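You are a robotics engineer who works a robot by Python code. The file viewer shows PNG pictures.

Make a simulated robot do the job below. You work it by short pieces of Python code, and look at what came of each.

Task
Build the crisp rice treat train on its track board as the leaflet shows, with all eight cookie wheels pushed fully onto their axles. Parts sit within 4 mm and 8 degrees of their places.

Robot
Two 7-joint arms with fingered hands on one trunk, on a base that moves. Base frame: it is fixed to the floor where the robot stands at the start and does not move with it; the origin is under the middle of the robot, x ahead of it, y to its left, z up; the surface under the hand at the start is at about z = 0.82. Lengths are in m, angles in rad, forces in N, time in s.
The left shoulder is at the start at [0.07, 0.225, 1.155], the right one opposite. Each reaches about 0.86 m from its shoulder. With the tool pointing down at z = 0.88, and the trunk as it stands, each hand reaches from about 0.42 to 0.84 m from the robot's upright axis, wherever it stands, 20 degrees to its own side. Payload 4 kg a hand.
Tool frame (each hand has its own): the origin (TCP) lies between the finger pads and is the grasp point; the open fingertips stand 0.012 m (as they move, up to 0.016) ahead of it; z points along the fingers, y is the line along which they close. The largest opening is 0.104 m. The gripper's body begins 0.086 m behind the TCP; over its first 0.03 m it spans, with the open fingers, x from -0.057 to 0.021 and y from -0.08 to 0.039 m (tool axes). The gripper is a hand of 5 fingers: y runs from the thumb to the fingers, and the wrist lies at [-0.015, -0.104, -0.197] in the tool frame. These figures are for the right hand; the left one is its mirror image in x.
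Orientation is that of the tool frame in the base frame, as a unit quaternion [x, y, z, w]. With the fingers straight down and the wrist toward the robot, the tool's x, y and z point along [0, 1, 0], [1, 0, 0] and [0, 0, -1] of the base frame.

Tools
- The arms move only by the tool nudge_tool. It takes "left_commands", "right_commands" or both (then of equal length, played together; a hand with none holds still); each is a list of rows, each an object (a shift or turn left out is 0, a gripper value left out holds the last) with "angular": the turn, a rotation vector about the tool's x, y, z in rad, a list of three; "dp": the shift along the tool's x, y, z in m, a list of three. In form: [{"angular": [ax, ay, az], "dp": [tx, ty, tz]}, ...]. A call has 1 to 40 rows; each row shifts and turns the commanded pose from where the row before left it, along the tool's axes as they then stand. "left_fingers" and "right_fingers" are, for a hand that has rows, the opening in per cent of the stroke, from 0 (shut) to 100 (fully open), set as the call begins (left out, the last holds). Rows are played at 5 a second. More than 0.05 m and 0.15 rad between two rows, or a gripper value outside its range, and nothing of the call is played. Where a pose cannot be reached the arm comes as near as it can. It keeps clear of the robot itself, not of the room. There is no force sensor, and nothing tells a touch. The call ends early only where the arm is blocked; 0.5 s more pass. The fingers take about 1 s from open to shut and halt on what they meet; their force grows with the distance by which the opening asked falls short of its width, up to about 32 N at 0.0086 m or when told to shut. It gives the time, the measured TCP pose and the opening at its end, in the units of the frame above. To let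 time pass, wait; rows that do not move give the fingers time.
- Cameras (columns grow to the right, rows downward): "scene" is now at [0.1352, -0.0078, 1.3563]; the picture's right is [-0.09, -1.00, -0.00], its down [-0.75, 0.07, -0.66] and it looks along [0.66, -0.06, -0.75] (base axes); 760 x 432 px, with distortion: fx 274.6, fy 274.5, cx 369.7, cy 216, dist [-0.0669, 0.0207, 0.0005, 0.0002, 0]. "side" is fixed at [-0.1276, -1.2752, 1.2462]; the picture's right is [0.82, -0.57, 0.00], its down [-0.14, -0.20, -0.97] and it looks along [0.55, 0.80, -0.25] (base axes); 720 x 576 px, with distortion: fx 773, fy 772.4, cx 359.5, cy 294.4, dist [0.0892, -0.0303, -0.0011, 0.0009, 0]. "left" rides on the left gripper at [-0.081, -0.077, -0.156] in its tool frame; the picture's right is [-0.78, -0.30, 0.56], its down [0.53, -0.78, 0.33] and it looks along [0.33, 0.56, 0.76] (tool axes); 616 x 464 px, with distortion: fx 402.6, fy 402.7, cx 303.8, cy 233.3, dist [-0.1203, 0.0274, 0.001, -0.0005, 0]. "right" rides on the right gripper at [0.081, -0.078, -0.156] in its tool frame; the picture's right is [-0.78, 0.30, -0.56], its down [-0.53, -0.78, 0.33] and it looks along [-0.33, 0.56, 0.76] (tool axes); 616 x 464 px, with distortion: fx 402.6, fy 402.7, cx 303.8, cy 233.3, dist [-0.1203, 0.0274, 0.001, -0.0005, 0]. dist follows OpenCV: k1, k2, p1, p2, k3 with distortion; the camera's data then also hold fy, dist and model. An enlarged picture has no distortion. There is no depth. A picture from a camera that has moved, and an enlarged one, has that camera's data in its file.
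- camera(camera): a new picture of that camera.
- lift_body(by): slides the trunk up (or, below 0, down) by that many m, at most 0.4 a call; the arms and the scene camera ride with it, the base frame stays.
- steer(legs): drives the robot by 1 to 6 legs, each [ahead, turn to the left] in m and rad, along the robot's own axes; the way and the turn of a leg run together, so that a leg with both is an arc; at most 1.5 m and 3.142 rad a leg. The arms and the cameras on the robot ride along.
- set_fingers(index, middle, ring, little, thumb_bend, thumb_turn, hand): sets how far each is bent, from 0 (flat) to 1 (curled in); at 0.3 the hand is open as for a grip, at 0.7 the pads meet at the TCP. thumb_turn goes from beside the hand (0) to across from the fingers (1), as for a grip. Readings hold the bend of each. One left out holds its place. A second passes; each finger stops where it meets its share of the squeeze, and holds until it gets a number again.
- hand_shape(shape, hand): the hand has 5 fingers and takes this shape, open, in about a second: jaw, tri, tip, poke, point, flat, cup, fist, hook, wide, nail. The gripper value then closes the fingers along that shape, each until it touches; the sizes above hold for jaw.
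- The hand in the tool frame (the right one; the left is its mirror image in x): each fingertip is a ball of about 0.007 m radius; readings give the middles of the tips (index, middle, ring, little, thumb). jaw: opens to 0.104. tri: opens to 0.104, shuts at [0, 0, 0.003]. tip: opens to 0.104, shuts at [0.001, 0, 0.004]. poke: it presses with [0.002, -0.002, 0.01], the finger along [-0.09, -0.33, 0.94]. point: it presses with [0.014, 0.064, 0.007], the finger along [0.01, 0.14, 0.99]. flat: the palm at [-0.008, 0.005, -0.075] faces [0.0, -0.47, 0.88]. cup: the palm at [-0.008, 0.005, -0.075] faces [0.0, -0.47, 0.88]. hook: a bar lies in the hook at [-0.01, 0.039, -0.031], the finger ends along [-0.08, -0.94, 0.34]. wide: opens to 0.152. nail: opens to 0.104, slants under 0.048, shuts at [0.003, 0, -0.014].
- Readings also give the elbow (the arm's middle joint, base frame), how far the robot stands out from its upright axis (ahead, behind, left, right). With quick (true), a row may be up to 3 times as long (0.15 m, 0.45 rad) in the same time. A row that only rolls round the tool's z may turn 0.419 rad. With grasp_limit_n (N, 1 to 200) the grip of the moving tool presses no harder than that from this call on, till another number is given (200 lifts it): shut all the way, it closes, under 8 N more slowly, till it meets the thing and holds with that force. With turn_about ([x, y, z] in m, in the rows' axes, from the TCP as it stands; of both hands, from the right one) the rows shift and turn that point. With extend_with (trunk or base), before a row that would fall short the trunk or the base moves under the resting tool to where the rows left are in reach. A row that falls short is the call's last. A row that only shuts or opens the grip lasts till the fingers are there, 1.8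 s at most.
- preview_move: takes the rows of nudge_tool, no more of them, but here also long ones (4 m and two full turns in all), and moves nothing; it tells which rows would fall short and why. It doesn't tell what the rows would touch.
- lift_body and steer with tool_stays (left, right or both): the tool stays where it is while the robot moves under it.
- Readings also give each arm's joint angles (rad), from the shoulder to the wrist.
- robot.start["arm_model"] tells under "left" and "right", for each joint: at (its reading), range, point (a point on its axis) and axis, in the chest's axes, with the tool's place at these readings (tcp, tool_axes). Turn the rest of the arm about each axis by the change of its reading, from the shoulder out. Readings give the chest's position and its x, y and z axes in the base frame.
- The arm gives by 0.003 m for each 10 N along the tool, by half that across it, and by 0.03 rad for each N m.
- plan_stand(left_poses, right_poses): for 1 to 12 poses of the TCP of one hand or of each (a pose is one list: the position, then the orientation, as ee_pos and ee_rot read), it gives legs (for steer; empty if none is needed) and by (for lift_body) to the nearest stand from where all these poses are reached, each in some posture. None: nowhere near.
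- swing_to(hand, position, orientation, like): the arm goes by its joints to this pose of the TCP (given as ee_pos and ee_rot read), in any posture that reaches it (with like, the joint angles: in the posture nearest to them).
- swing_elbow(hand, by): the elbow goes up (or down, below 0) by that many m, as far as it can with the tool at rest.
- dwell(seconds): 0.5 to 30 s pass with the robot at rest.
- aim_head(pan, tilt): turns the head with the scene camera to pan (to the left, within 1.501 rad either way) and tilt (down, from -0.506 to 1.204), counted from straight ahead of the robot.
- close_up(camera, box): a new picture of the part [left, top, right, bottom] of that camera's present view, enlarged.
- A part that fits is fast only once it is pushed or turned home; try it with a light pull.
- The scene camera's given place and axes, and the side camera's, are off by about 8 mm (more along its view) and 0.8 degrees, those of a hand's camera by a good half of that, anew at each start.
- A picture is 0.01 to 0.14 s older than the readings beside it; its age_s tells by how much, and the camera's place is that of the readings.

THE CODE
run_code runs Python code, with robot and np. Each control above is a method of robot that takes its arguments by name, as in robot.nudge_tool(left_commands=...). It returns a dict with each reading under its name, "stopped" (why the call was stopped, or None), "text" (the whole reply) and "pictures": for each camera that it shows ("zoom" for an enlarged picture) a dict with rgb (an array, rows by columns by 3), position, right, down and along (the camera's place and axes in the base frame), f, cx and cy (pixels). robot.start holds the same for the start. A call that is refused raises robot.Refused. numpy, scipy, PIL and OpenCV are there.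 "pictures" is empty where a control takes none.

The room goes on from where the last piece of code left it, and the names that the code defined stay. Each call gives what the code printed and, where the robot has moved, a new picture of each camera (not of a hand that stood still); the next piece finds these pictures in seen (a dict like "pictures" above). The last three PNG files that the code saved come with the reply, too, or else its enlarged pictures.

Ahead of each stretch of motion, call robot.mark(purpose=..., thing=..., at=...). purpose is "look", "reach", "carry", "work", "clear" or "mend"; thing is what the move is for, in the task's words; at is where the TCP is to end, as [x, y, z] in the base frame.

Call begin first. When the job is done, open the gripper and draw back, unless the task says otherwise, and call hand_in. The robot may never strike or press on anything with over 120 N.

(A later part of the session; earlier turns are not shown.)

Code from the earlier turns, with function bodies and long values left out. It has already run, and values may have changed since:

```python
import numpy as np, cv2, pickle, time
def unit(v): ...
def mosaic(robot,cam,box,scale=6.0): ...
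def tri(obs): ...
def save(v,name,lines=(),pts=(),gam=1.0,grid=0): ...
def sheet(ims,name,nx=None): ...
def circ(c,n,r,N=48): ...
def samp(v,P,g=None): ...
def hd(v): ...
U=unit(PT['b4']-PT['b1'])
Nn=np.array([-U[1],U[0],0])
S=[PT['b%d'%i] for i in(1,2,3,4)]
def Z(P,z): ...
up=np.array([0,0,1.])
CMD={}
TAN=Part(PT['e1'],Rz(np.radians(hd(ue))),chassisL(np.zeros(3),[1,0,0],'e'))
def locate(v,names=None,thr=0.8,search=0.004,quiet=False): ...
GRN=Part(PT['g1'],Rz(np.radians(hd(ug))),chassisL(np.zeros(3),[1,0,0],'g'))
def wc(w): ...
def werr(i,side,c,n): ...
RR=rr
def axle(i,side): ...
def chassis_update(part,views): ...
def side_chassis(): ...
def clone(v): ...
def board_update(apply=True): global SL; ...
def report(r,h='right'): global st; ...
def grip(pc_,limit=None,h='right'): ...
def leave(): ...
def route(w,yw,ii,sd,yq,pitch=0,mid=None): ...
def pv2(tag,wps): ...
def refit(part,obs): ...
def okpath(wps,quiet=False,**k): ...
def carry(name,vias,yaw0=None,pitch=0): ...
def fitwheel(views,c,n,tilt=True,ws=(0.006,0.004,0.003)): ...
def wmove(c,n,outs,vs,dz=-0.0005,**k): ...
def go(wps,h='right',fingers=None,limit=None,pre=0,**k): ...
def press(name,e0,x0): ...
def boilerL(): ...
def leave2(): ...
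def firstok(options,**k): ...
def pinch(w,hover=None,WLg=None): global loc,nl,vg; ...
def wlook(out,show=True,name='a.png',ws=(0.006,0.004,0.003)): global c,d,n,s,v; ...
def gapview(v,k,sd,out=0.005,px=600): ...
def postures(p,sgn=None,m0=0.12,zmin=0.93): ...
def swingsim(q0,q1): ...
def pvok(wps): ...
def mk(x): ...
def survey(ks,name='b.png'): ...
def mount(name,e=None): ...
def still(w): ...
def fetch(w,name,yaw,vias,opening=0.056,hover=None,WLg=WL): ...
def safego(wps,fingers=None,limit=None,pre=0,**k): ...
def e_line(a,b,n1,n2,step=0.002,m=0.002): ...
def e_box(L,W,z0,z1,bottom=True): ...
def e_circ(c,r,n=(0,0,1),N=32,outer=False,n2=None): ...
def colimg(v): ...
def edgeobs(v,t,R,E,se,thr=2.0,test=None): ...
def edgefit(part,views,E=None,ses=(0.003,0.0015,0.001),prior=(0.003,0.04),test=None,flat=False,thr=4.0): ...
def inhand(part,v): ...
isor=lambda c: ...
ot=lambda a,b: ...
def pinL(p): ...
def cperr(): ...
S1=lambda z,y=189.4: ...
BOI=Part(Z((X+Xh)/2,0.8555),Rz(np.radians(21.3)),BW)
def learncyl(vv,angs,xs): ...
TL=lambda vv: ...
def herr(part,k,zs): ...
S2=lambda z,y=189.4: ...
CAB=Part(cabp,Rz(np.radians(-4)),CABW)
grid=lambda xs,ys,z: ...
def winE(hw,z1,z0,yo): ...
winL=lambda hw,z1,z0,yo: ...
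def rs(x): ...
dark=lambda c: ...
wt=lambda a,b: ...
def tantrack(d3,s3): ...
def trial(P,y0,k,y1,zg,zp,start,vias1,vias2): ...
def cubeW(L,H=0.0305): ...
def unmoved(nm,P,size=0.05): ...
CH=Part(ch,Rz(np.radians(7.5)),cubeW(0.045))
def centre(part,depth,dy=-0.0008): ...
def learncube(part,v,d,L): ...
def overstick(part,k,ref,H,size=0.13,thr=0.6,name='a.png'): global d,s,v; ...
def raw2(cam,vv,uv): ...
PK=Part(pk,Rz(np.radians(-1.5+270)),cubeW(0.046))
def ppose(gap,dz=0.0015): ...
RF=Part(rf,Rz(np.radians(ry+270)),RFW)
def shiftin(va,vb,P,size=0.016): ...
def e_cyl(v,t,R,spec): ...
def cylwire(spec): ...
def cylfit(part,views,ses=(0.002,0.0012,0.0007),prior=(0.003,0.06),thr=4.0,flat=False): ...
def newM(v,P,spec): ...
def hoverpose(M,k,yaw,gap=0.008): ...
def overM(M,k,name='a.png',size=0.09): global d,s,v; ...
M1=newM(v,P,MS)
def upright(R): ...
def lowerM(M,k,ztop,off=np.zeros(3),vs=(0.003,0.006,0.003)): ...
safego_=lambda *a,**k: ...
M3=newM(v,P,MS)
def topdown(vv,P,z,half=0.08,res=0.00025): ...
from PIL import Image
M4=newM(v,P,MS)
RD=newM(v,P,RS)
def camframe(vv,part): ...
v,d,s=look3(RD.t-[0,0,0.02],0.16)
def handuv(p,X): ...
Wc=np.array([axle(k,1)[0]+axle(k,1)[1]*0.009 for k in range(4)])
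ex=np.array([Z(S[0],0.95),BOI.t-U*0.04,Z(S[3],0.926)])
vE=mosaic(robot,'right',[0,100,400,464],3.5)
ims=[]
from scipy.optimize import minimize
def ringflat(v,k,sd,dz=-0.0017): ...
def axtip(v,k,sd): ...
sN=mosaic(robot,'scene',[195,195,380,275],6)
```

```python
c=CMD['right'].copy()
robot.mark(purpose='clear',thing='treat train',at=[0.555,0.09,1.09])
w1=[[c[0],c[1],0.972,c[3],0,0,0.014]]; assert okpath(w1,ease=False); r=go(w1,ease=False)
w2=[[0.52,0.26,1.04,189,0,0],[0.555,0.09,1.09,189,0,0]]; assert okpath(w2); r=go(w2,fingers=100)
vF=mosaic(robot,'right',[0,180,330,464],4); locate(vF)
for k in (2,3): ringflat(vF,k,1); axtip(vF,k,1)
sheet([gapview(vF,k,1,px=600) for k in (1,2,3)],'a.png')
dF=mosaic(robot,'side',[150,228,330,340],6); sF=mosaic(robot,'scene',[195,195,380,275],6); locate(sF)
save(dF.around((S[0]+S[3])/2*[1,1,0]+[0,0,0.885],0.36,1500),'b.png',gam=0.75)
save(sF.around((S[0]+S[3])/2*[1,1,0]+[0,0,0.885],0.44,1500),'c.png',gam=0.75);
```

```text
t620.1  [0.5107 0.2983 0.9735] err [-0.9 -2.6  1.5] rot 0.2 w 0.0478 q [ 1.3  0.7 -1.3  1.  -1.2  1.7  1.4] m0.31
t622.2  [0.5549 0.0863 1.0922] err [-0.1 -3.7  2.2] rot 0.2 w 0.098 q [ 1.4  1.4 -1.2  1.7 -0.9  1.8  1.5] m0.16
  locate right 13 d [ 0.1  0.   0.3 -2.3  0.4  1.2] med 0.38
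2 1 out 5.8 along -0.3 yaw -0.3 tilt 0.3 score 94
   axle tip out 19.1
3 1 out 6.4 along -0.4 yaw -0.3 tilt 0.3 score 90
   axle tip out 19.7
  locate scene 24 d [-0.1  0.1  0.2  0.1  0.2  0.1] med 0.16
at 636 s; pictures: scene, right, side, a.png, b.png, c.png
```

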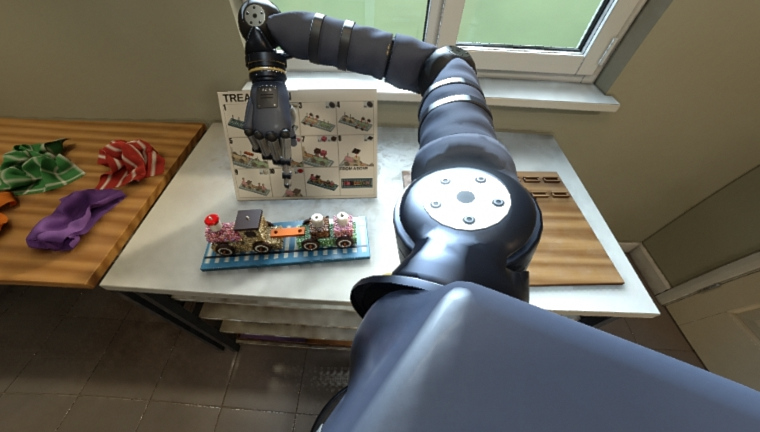

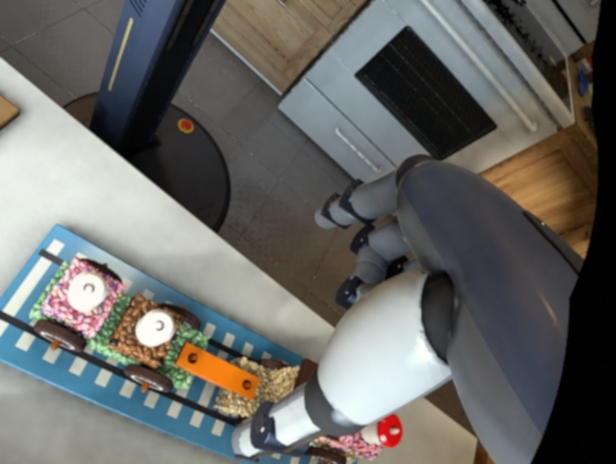

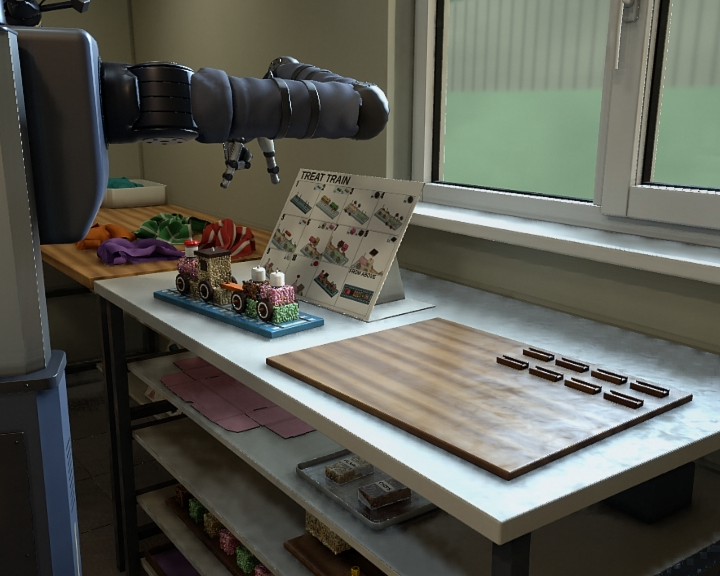

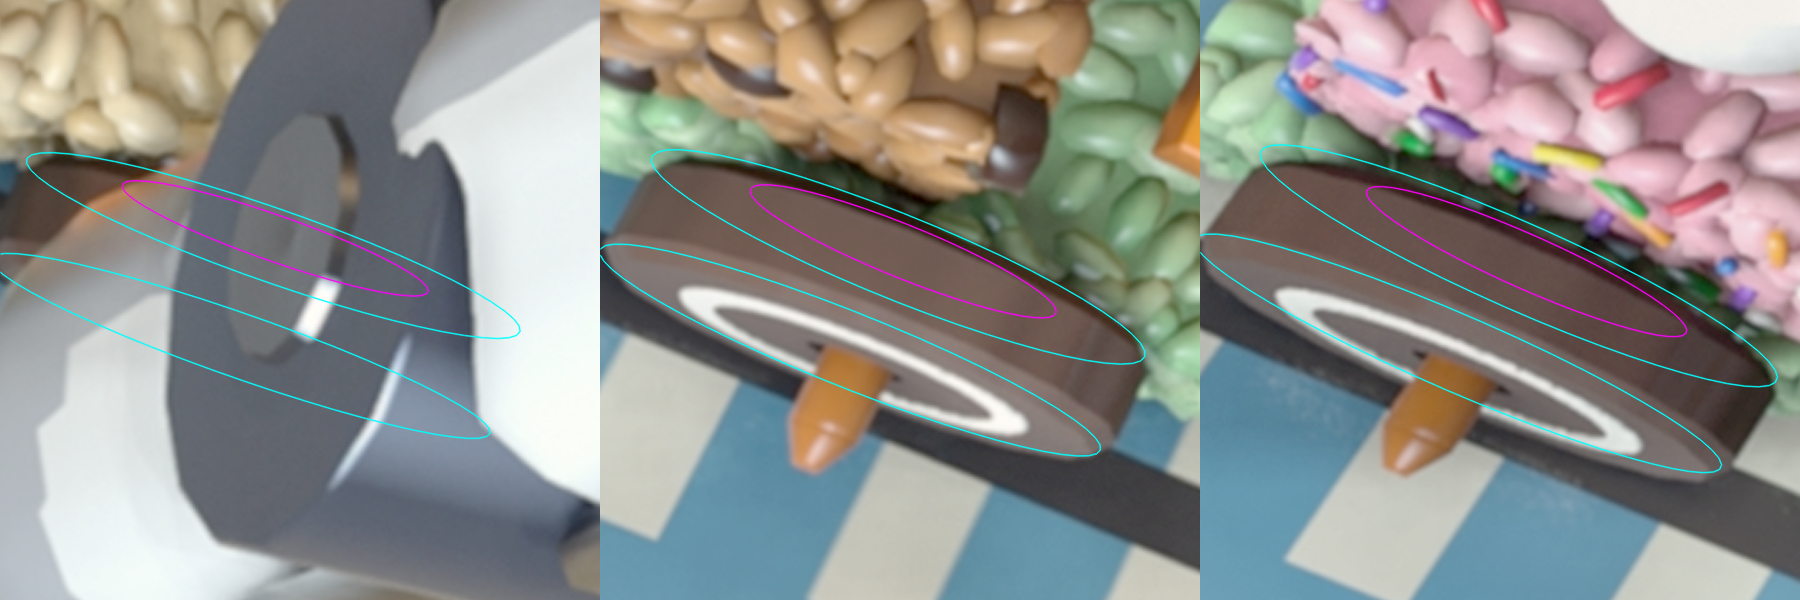

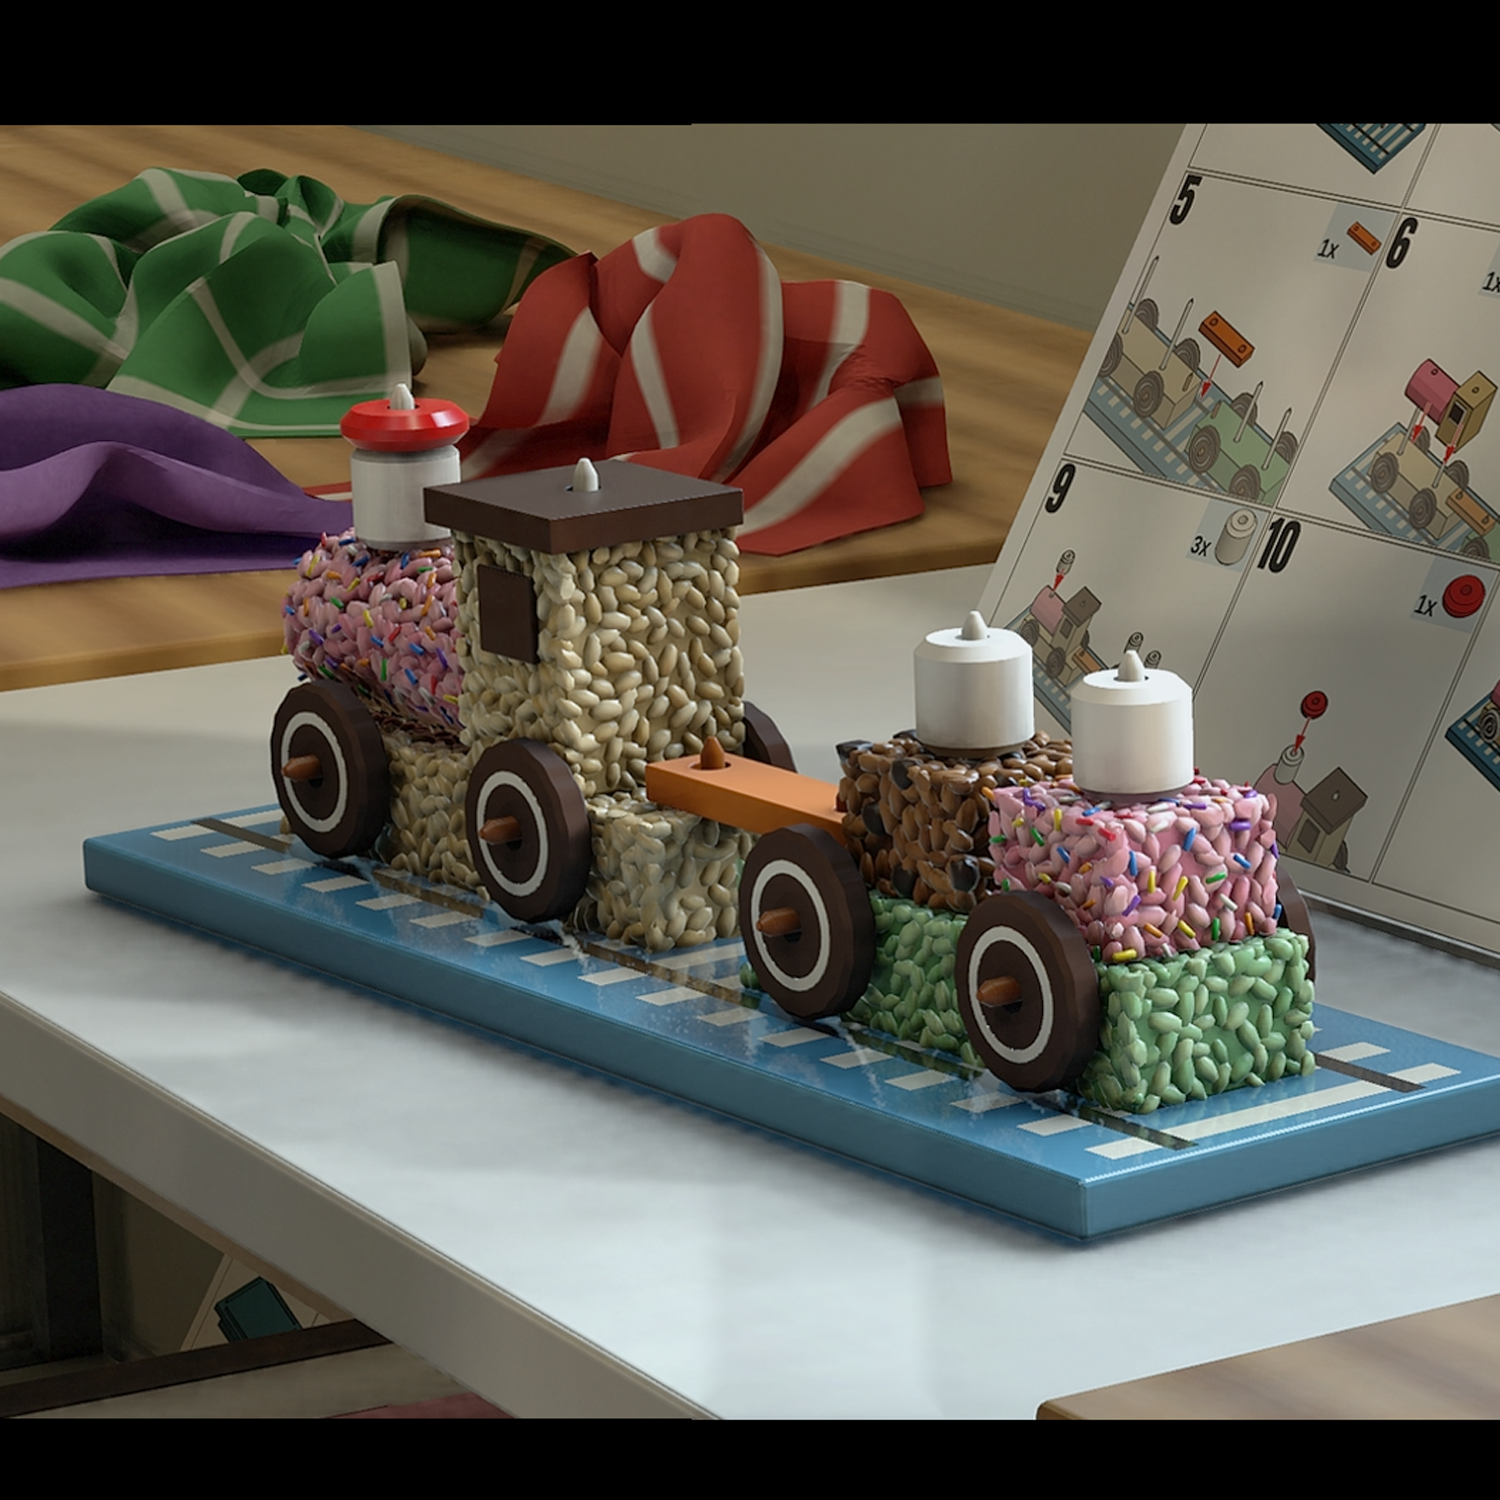

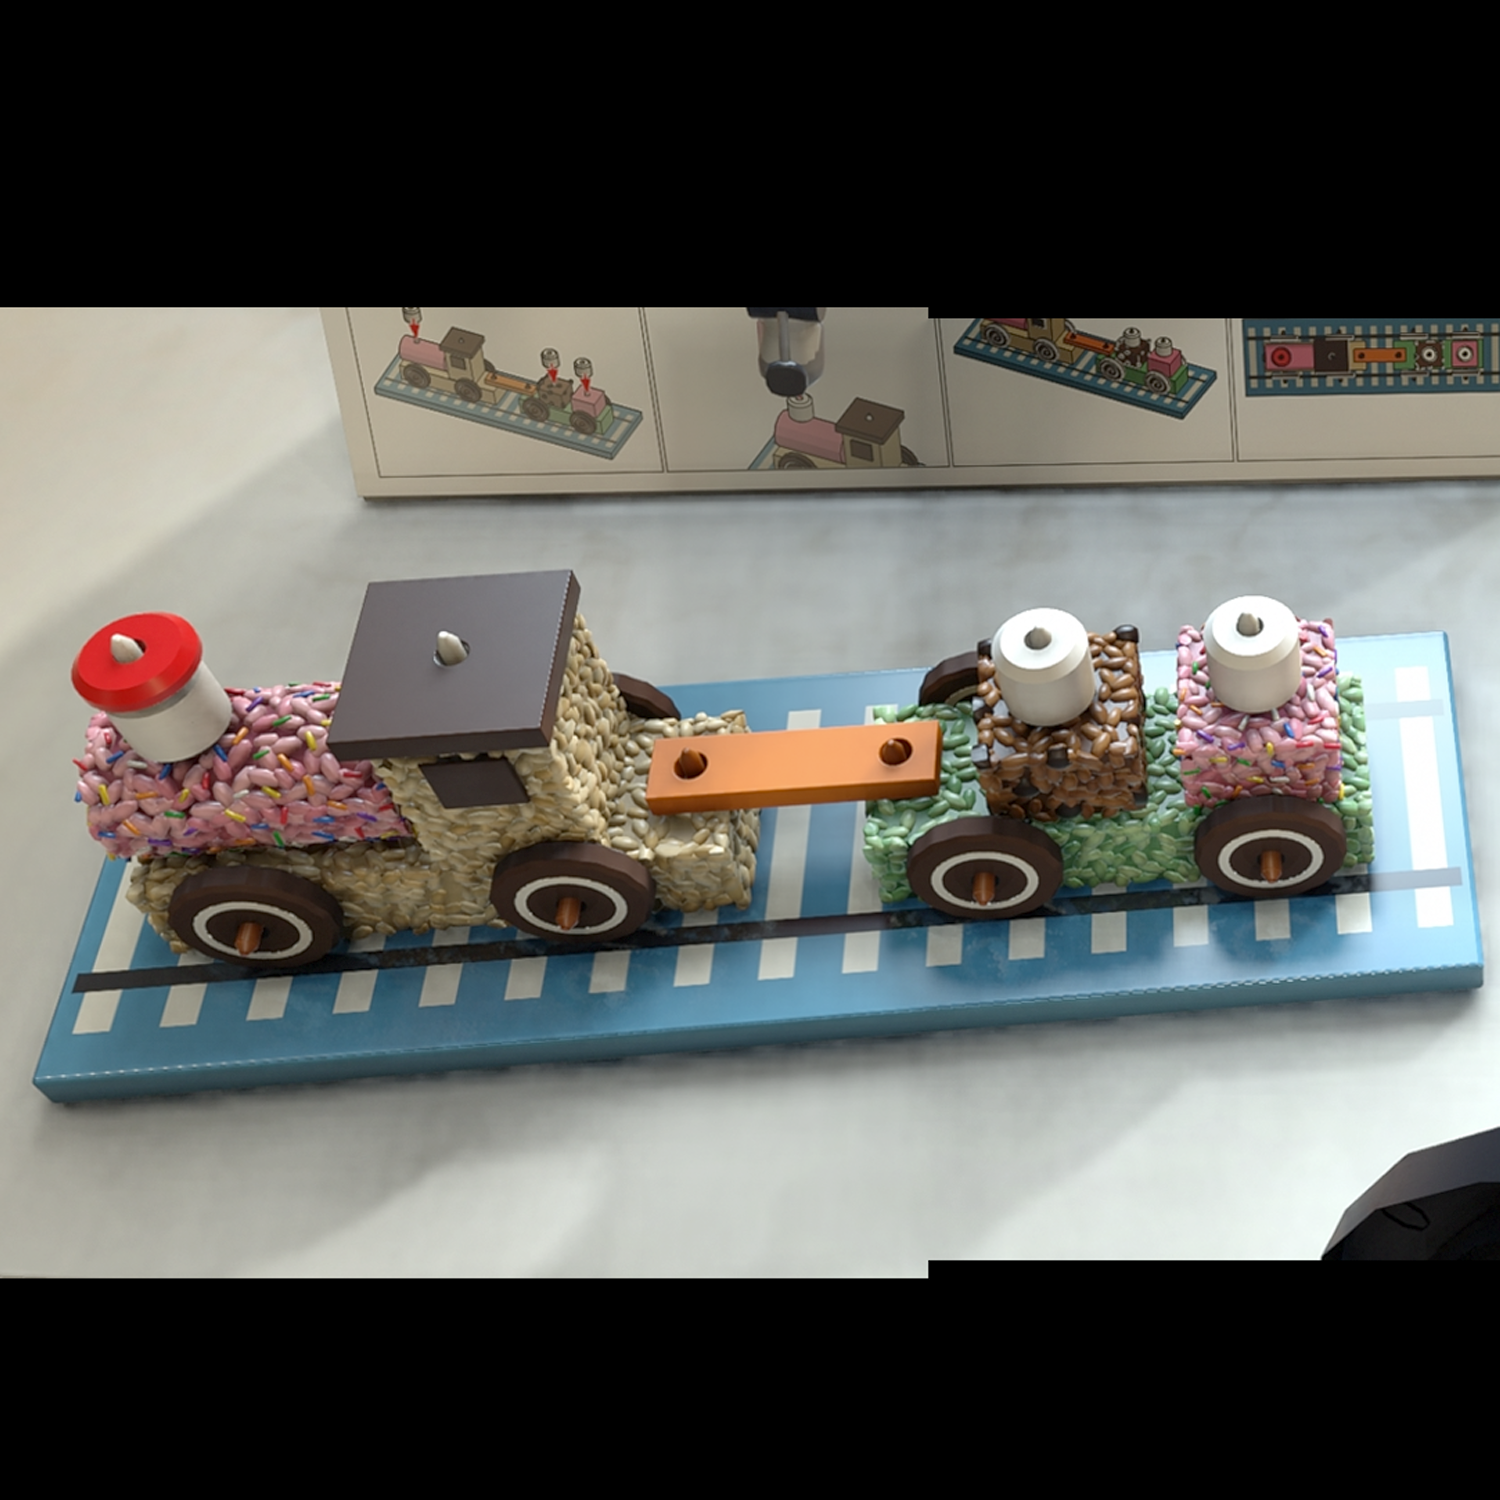

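```python
print(robot.camera(camera='side')['text'][:80])
d0,s0=board_update(apply=False)
dF=mosaic(robot,'side',[150,228,330,340],6); sF=mosaic(robot,'scene',[195,195,380,275],6); locate(sF)
def rep(nm,part,k=None):
    e=part.t-Z(S[k],0) if k is not None else None
    print(nm,'z %.4f'%part.t[2], '' if e is None else 'along %.1f across %.1f'%(e@U*1e3,e@Nn*1e3),'yaw off %.1f'%((hd(part.R[:,0])-hd(U)+45)%90-45),'tilt %.1f'%np.degrees(np.arccos(min(1,abs(part.R[2,2])))))
for nm,pt,k in (('tan',TAN,None),('green',GRN,None),('boiler',BOI,0),('cab',CAB,1),('choc',CH,2),('pink',PK,3)):
    t0=pt.t.copy(); n=pt.track([sF,dF,vF],searches=(0.003,0.0015,0.001),prior=(0.002,0.03)); rep(nm,pt,k); print('   moved since',np.round((pt.t-t0)*1e3,1))
edgefit(RF,[sF,dF]); rep('roof',RF,1)
for nm,M,k in (('m1',M1,0),('m3',M3,2),('m4',M4,3),('red',RD,0)):
    cylfit(M,[sF,dF],prior=(0.002,0.03)); rep(nm,M,k)
for k in range(4): ringflat(sF,k,-1); axtip(sF,k,-1)
lf=mosaic(robot,'scene',[300,160,380,200],6); Image.fromarray((255*(lf.rgb/255.)**0.6).astype(np.uint8)).resize((1600,int(1600*lf.rgb.shape[0]/lf.rgb.shape[1])),Image.LANCZOS).save('a.png')
print(robot.camera(camera='side')['text'][:80])
```

```text
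taken
  board moved: stick1 [-0.  0.  0.] stick4 [-0.2  0.   0. ] 30
  locate scene 24 d [-0.1  0.1  0.2  0.1  0.2  0.1] med 0.16
  track 8 med err mm 0.04 t [0.5275 0.2147 0.8669] ypr [99.75 -0.1   0.28]
tan z 0.8669  yaw off 0.4 tilt 0.3
   moved since [-0.  -0.  -0.1]
  track 9 med err mm 0.04 t [0.5506 0.0598 0.8674] ypr [-80.78   0.3    0.4 ]
green z 0.8674  yaw off -0.2 tilt 0.5
   moved since [0.1 0.6 0.3]
  track 8 med err mm 0.05 t [0.5149 0.2947 0.8891] ypr [-81.71  -2.61   4.88]
boiler z 0.8891 along 1.3 across 2.4 yaw off -1.1 tilt 5.5
   moved since [ 1.8 -0.8 -1.6]
  track 19 med err mm 0.06 t [0.5284 0.2151 0.9282] ypr [99.76 -0.67  1.02]
cab z 0.9282 along 0.0 across 2.9 yaw off 0.4 tilt 1.2
   moved since [0.2 0.1 0. ]
  track 4 med err mm 0.03 t [0.551  0.0587 0.8988] ypr [-79.22  -0.98  -2.43]
choc z 0.8988 along 0.1 across -0.6 yaw off 1.4 tilt 2.6
   moved since [-0.4  0.  -0.6]
  track 7 med err mm 0.05 t [0.5604 0.0016 0.8991] ypr [-80.28  -0.52  -0.24]
pink z 0.8991 along 0.2 across -0.6 yaw off 0.3 tilt 0.6
   moved since [-0.2  0.2 -0.3]
  edges [200, 191] med mm 0.18 t [0.5254 0.2149 0.9395] ypr [-80.48   0.03  -0.24]
roof z 0.9395 along -0.3 across -0.1 yaw off 0.1 tilt 0.2
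  cyl [100, 107] med mm 0.18 t [0.5124 0.2951 0.94  ] axis deg [0.3 0.5]
m1 z 0.9400 along 0.5 across 0.1 yaw off -9.5 tilt 0.5
  cyl [159, 142] med mm 0.01 t [0.5519 0.0603 0.9268] axis deg [-0.  0.]
m3 z 0.9268 along -1.4 across 0.5 yaw off -17.9 tilt 0.0
  cyl [162, 146] med mm 0.01 t [0.561  0.0015 0.9268] axis deg [-0.  -0.2]
m4 z 0.9268 along 0.3 across 0.1 yaw off 5.0 tilt 0.2
  cyl [109, 100] med mm 0.16 t [0.5125 0.2946 0.9492] axis deg [0.2 0. ]
red z 0.9492 along 1.0 across 0.1 yaw off -2.4 tilt 0.2
0 -1 out 5.6 along -0.7 yaw 0.3 tilt 0.2 score 86
   axle tip out 19.3
1 -1 out 5.8 along -0.7 yaw 0.7 tilt 0.1 score 95
   axle tip out 19.7
2 -1 out 6.0 along 0.6 yaw 0.2 tilt 0.2 score 104
   axle tip out 19.9
3 -1 out 5.6 along 0.4 yaw -0.1 tilt 0.1 score 112
   axle tip out 19.3
taken
at 654 s; pictures: a.png
```

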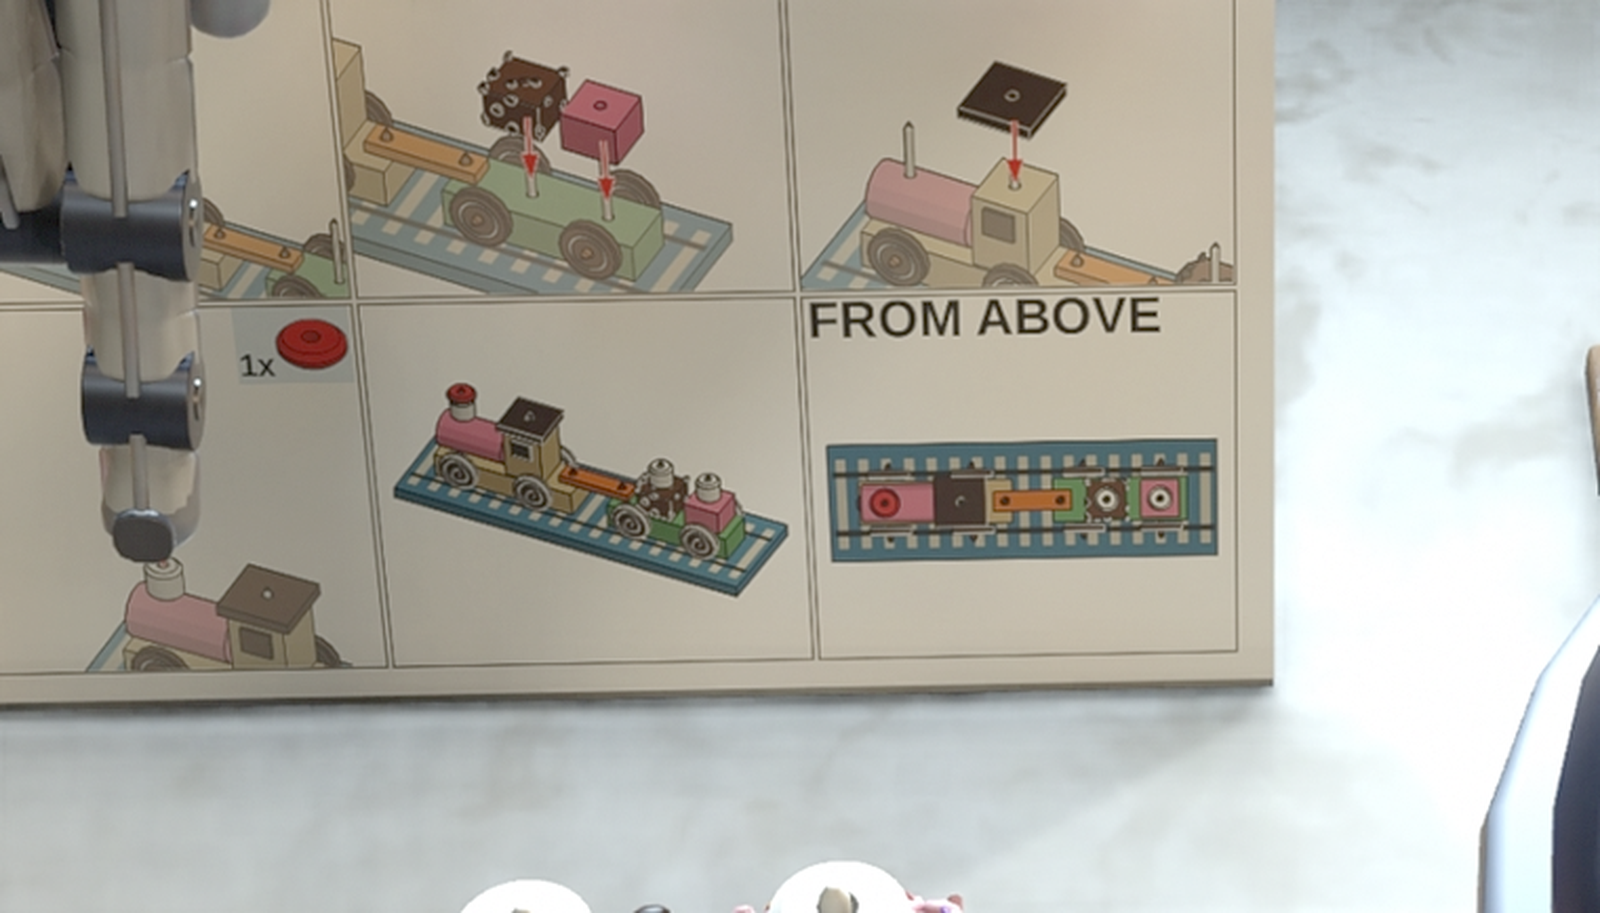

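```python
import time
def grab(): return [robot.close_up(camera=c_,box=b)['pictures']['zoom']['rgb'] for c_,b in (('side',[160,232,310,332]),('scene',[195,185,380,280]),('right',[0,100,460,464]))]
A=grab(); time.sleep(3); B=grab(); ims=[]
for a,b in zip(A,B):
    ga,gb=[cv2.GaussianBlur(x.astype(np.float32).mean(2),(0,0),1.5) for x in (a,b)]; gb*=ga.mean()/gb.mean(); df=np.abs(ga-gb); print(a.shape,'max diff %.1f'%df.max(),'99.9%% %.1f'%np.percentile(df,99.9),np.unravel_index(df.argmax(),df.shape))
    ims.append(Image.fromarray(np.vstack([a,np.repeat(np.clip(df*8,0,255).astype(np.uint8)[...,None],3,2)])).resize((660,int(660*2*a.shape[0]/a.shape[1]))))
W=Image.new('RGB',(1980,max(i.size[1] for i in ims)))
for j,i in enumerate(ims): W.paste(i,(660*j,0))
W.save('a.png')
cc=Z(S[1],0.912); VV=[sF.around(cc-Nn*0.025,0.06,660),dF.around(cc-Nn*0.025,0.06,660),vE.around(cc+Nn*0.025,0.06,660)]
sheet([save(x,None,gam=0.7,grid=50) for x in VV],'b.png')
```

```text
(579, 720, 3) max diff 1.3 99.9% 0.8 (np.int64(530), np.int64(218))
(434, 760, 3) max diff 5.3 99.9% 1.9 (np.int64(252), np.int64(568))
(462, 616, 3) max diff 28.2 99.9% 9.2 (np.int64(273), np.int64(99))
at 661 s; pictures: a.png, b.png
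```

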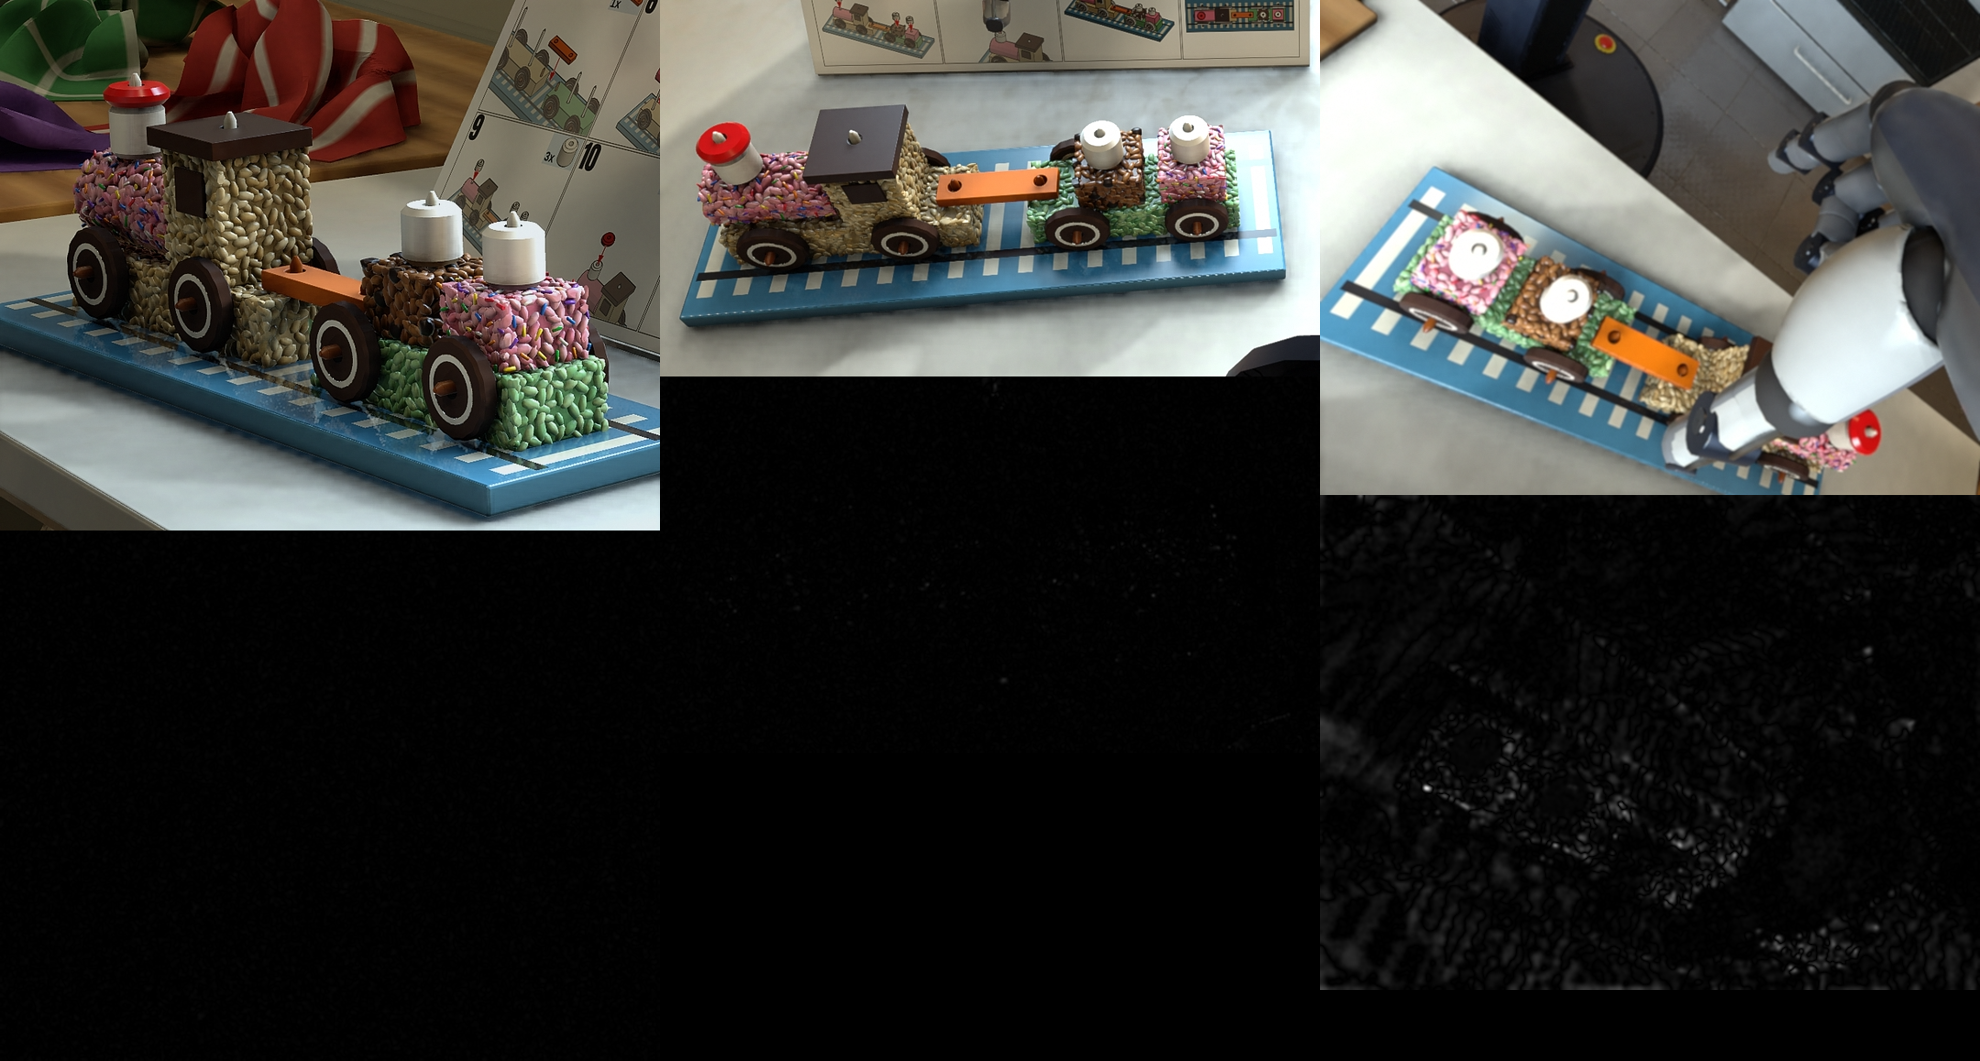

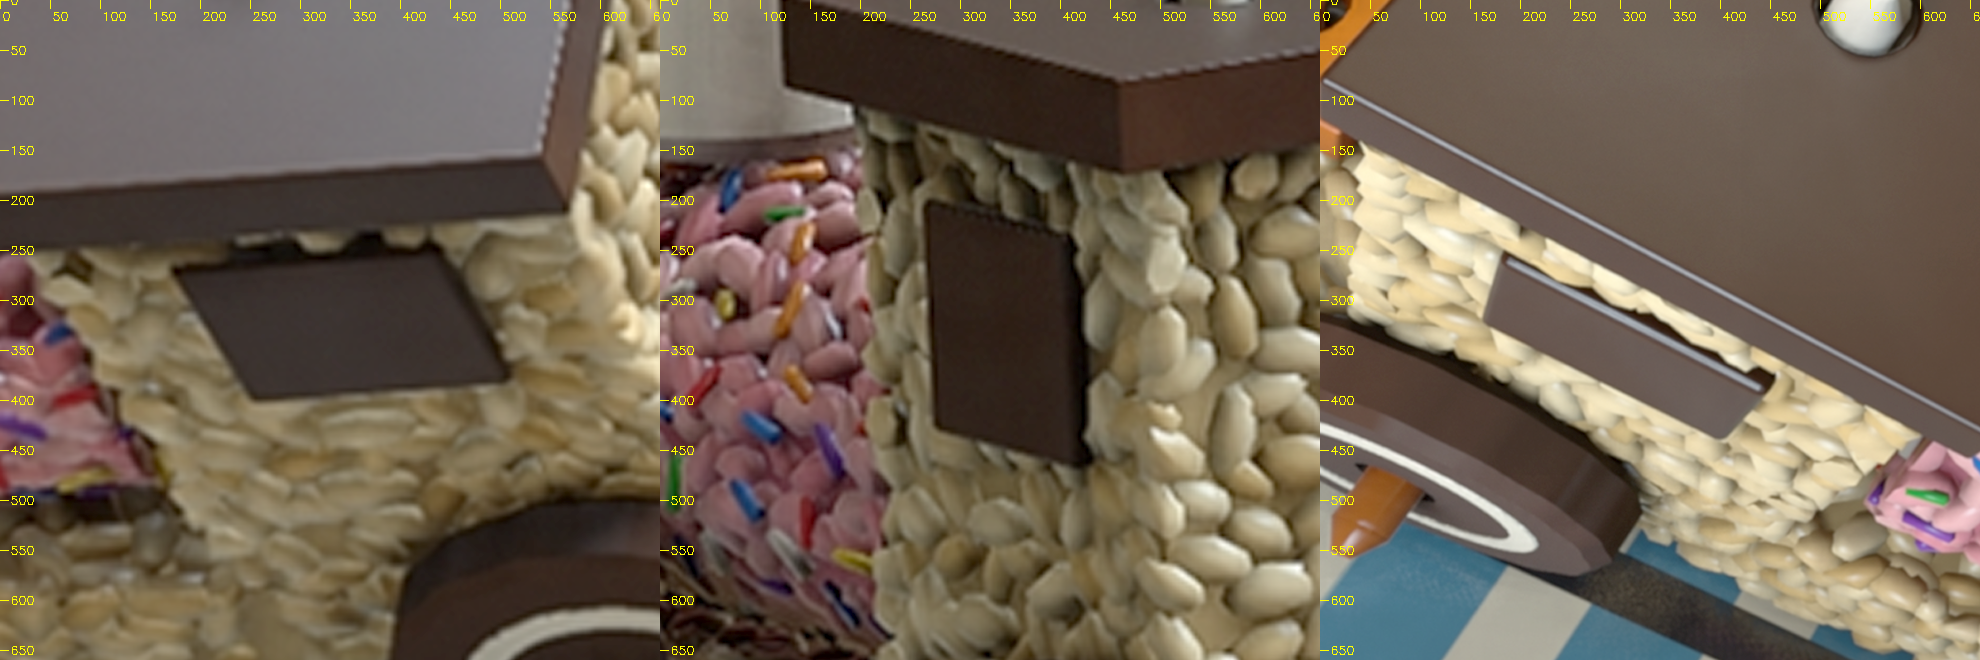

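```python
a_,b_,c_=VV
near=[((173,270),(265,203)),((437,252),(410,236)),((252,401),(277,427)),((510,380),(416,464))]
Zs=[]
for ua,ub in near:
    X=tri([(a_,np.array(ua,float)),(b_,np.array(ub,float))]); X=X[0] if isinstance(X,tuple) else X
    e=X-Z(S[1],0); print('near along %.1f across %.1f z %.4f'%(e@U*1e3,e@Nn*1e3,X[2])); Zs.append(X[2])
zt,zb=np.mean(Zs[:2]),np.mean(Zs[2:])
for uv,z in (((184,260),zt),((442,393),zt),((163,318),zb),((402,440),zb)):
    X=c_.onz(np.array(uv,float),z); e=X-Z(S[1],0); print('far along %.1f across %.1f'%(e@U*1e3,e@Nn*1e3))
```

```text
near along -10.5 across -24.6 z 0.9222
near along 12.9 across -24.6 z 0.9225
near along -10.7 across -24.4 z 0.9012
near along 12.6 across -24.6 z 0.9015
far along 12.2 across 28.3
far along -10.6 across 28.2
far along 12.5 across 28.0
far along -10.9 across 28.1
at 661 s; pictures: none, as the robot has not moved
```

Request:
hand_in()

```text
Handed in.
```

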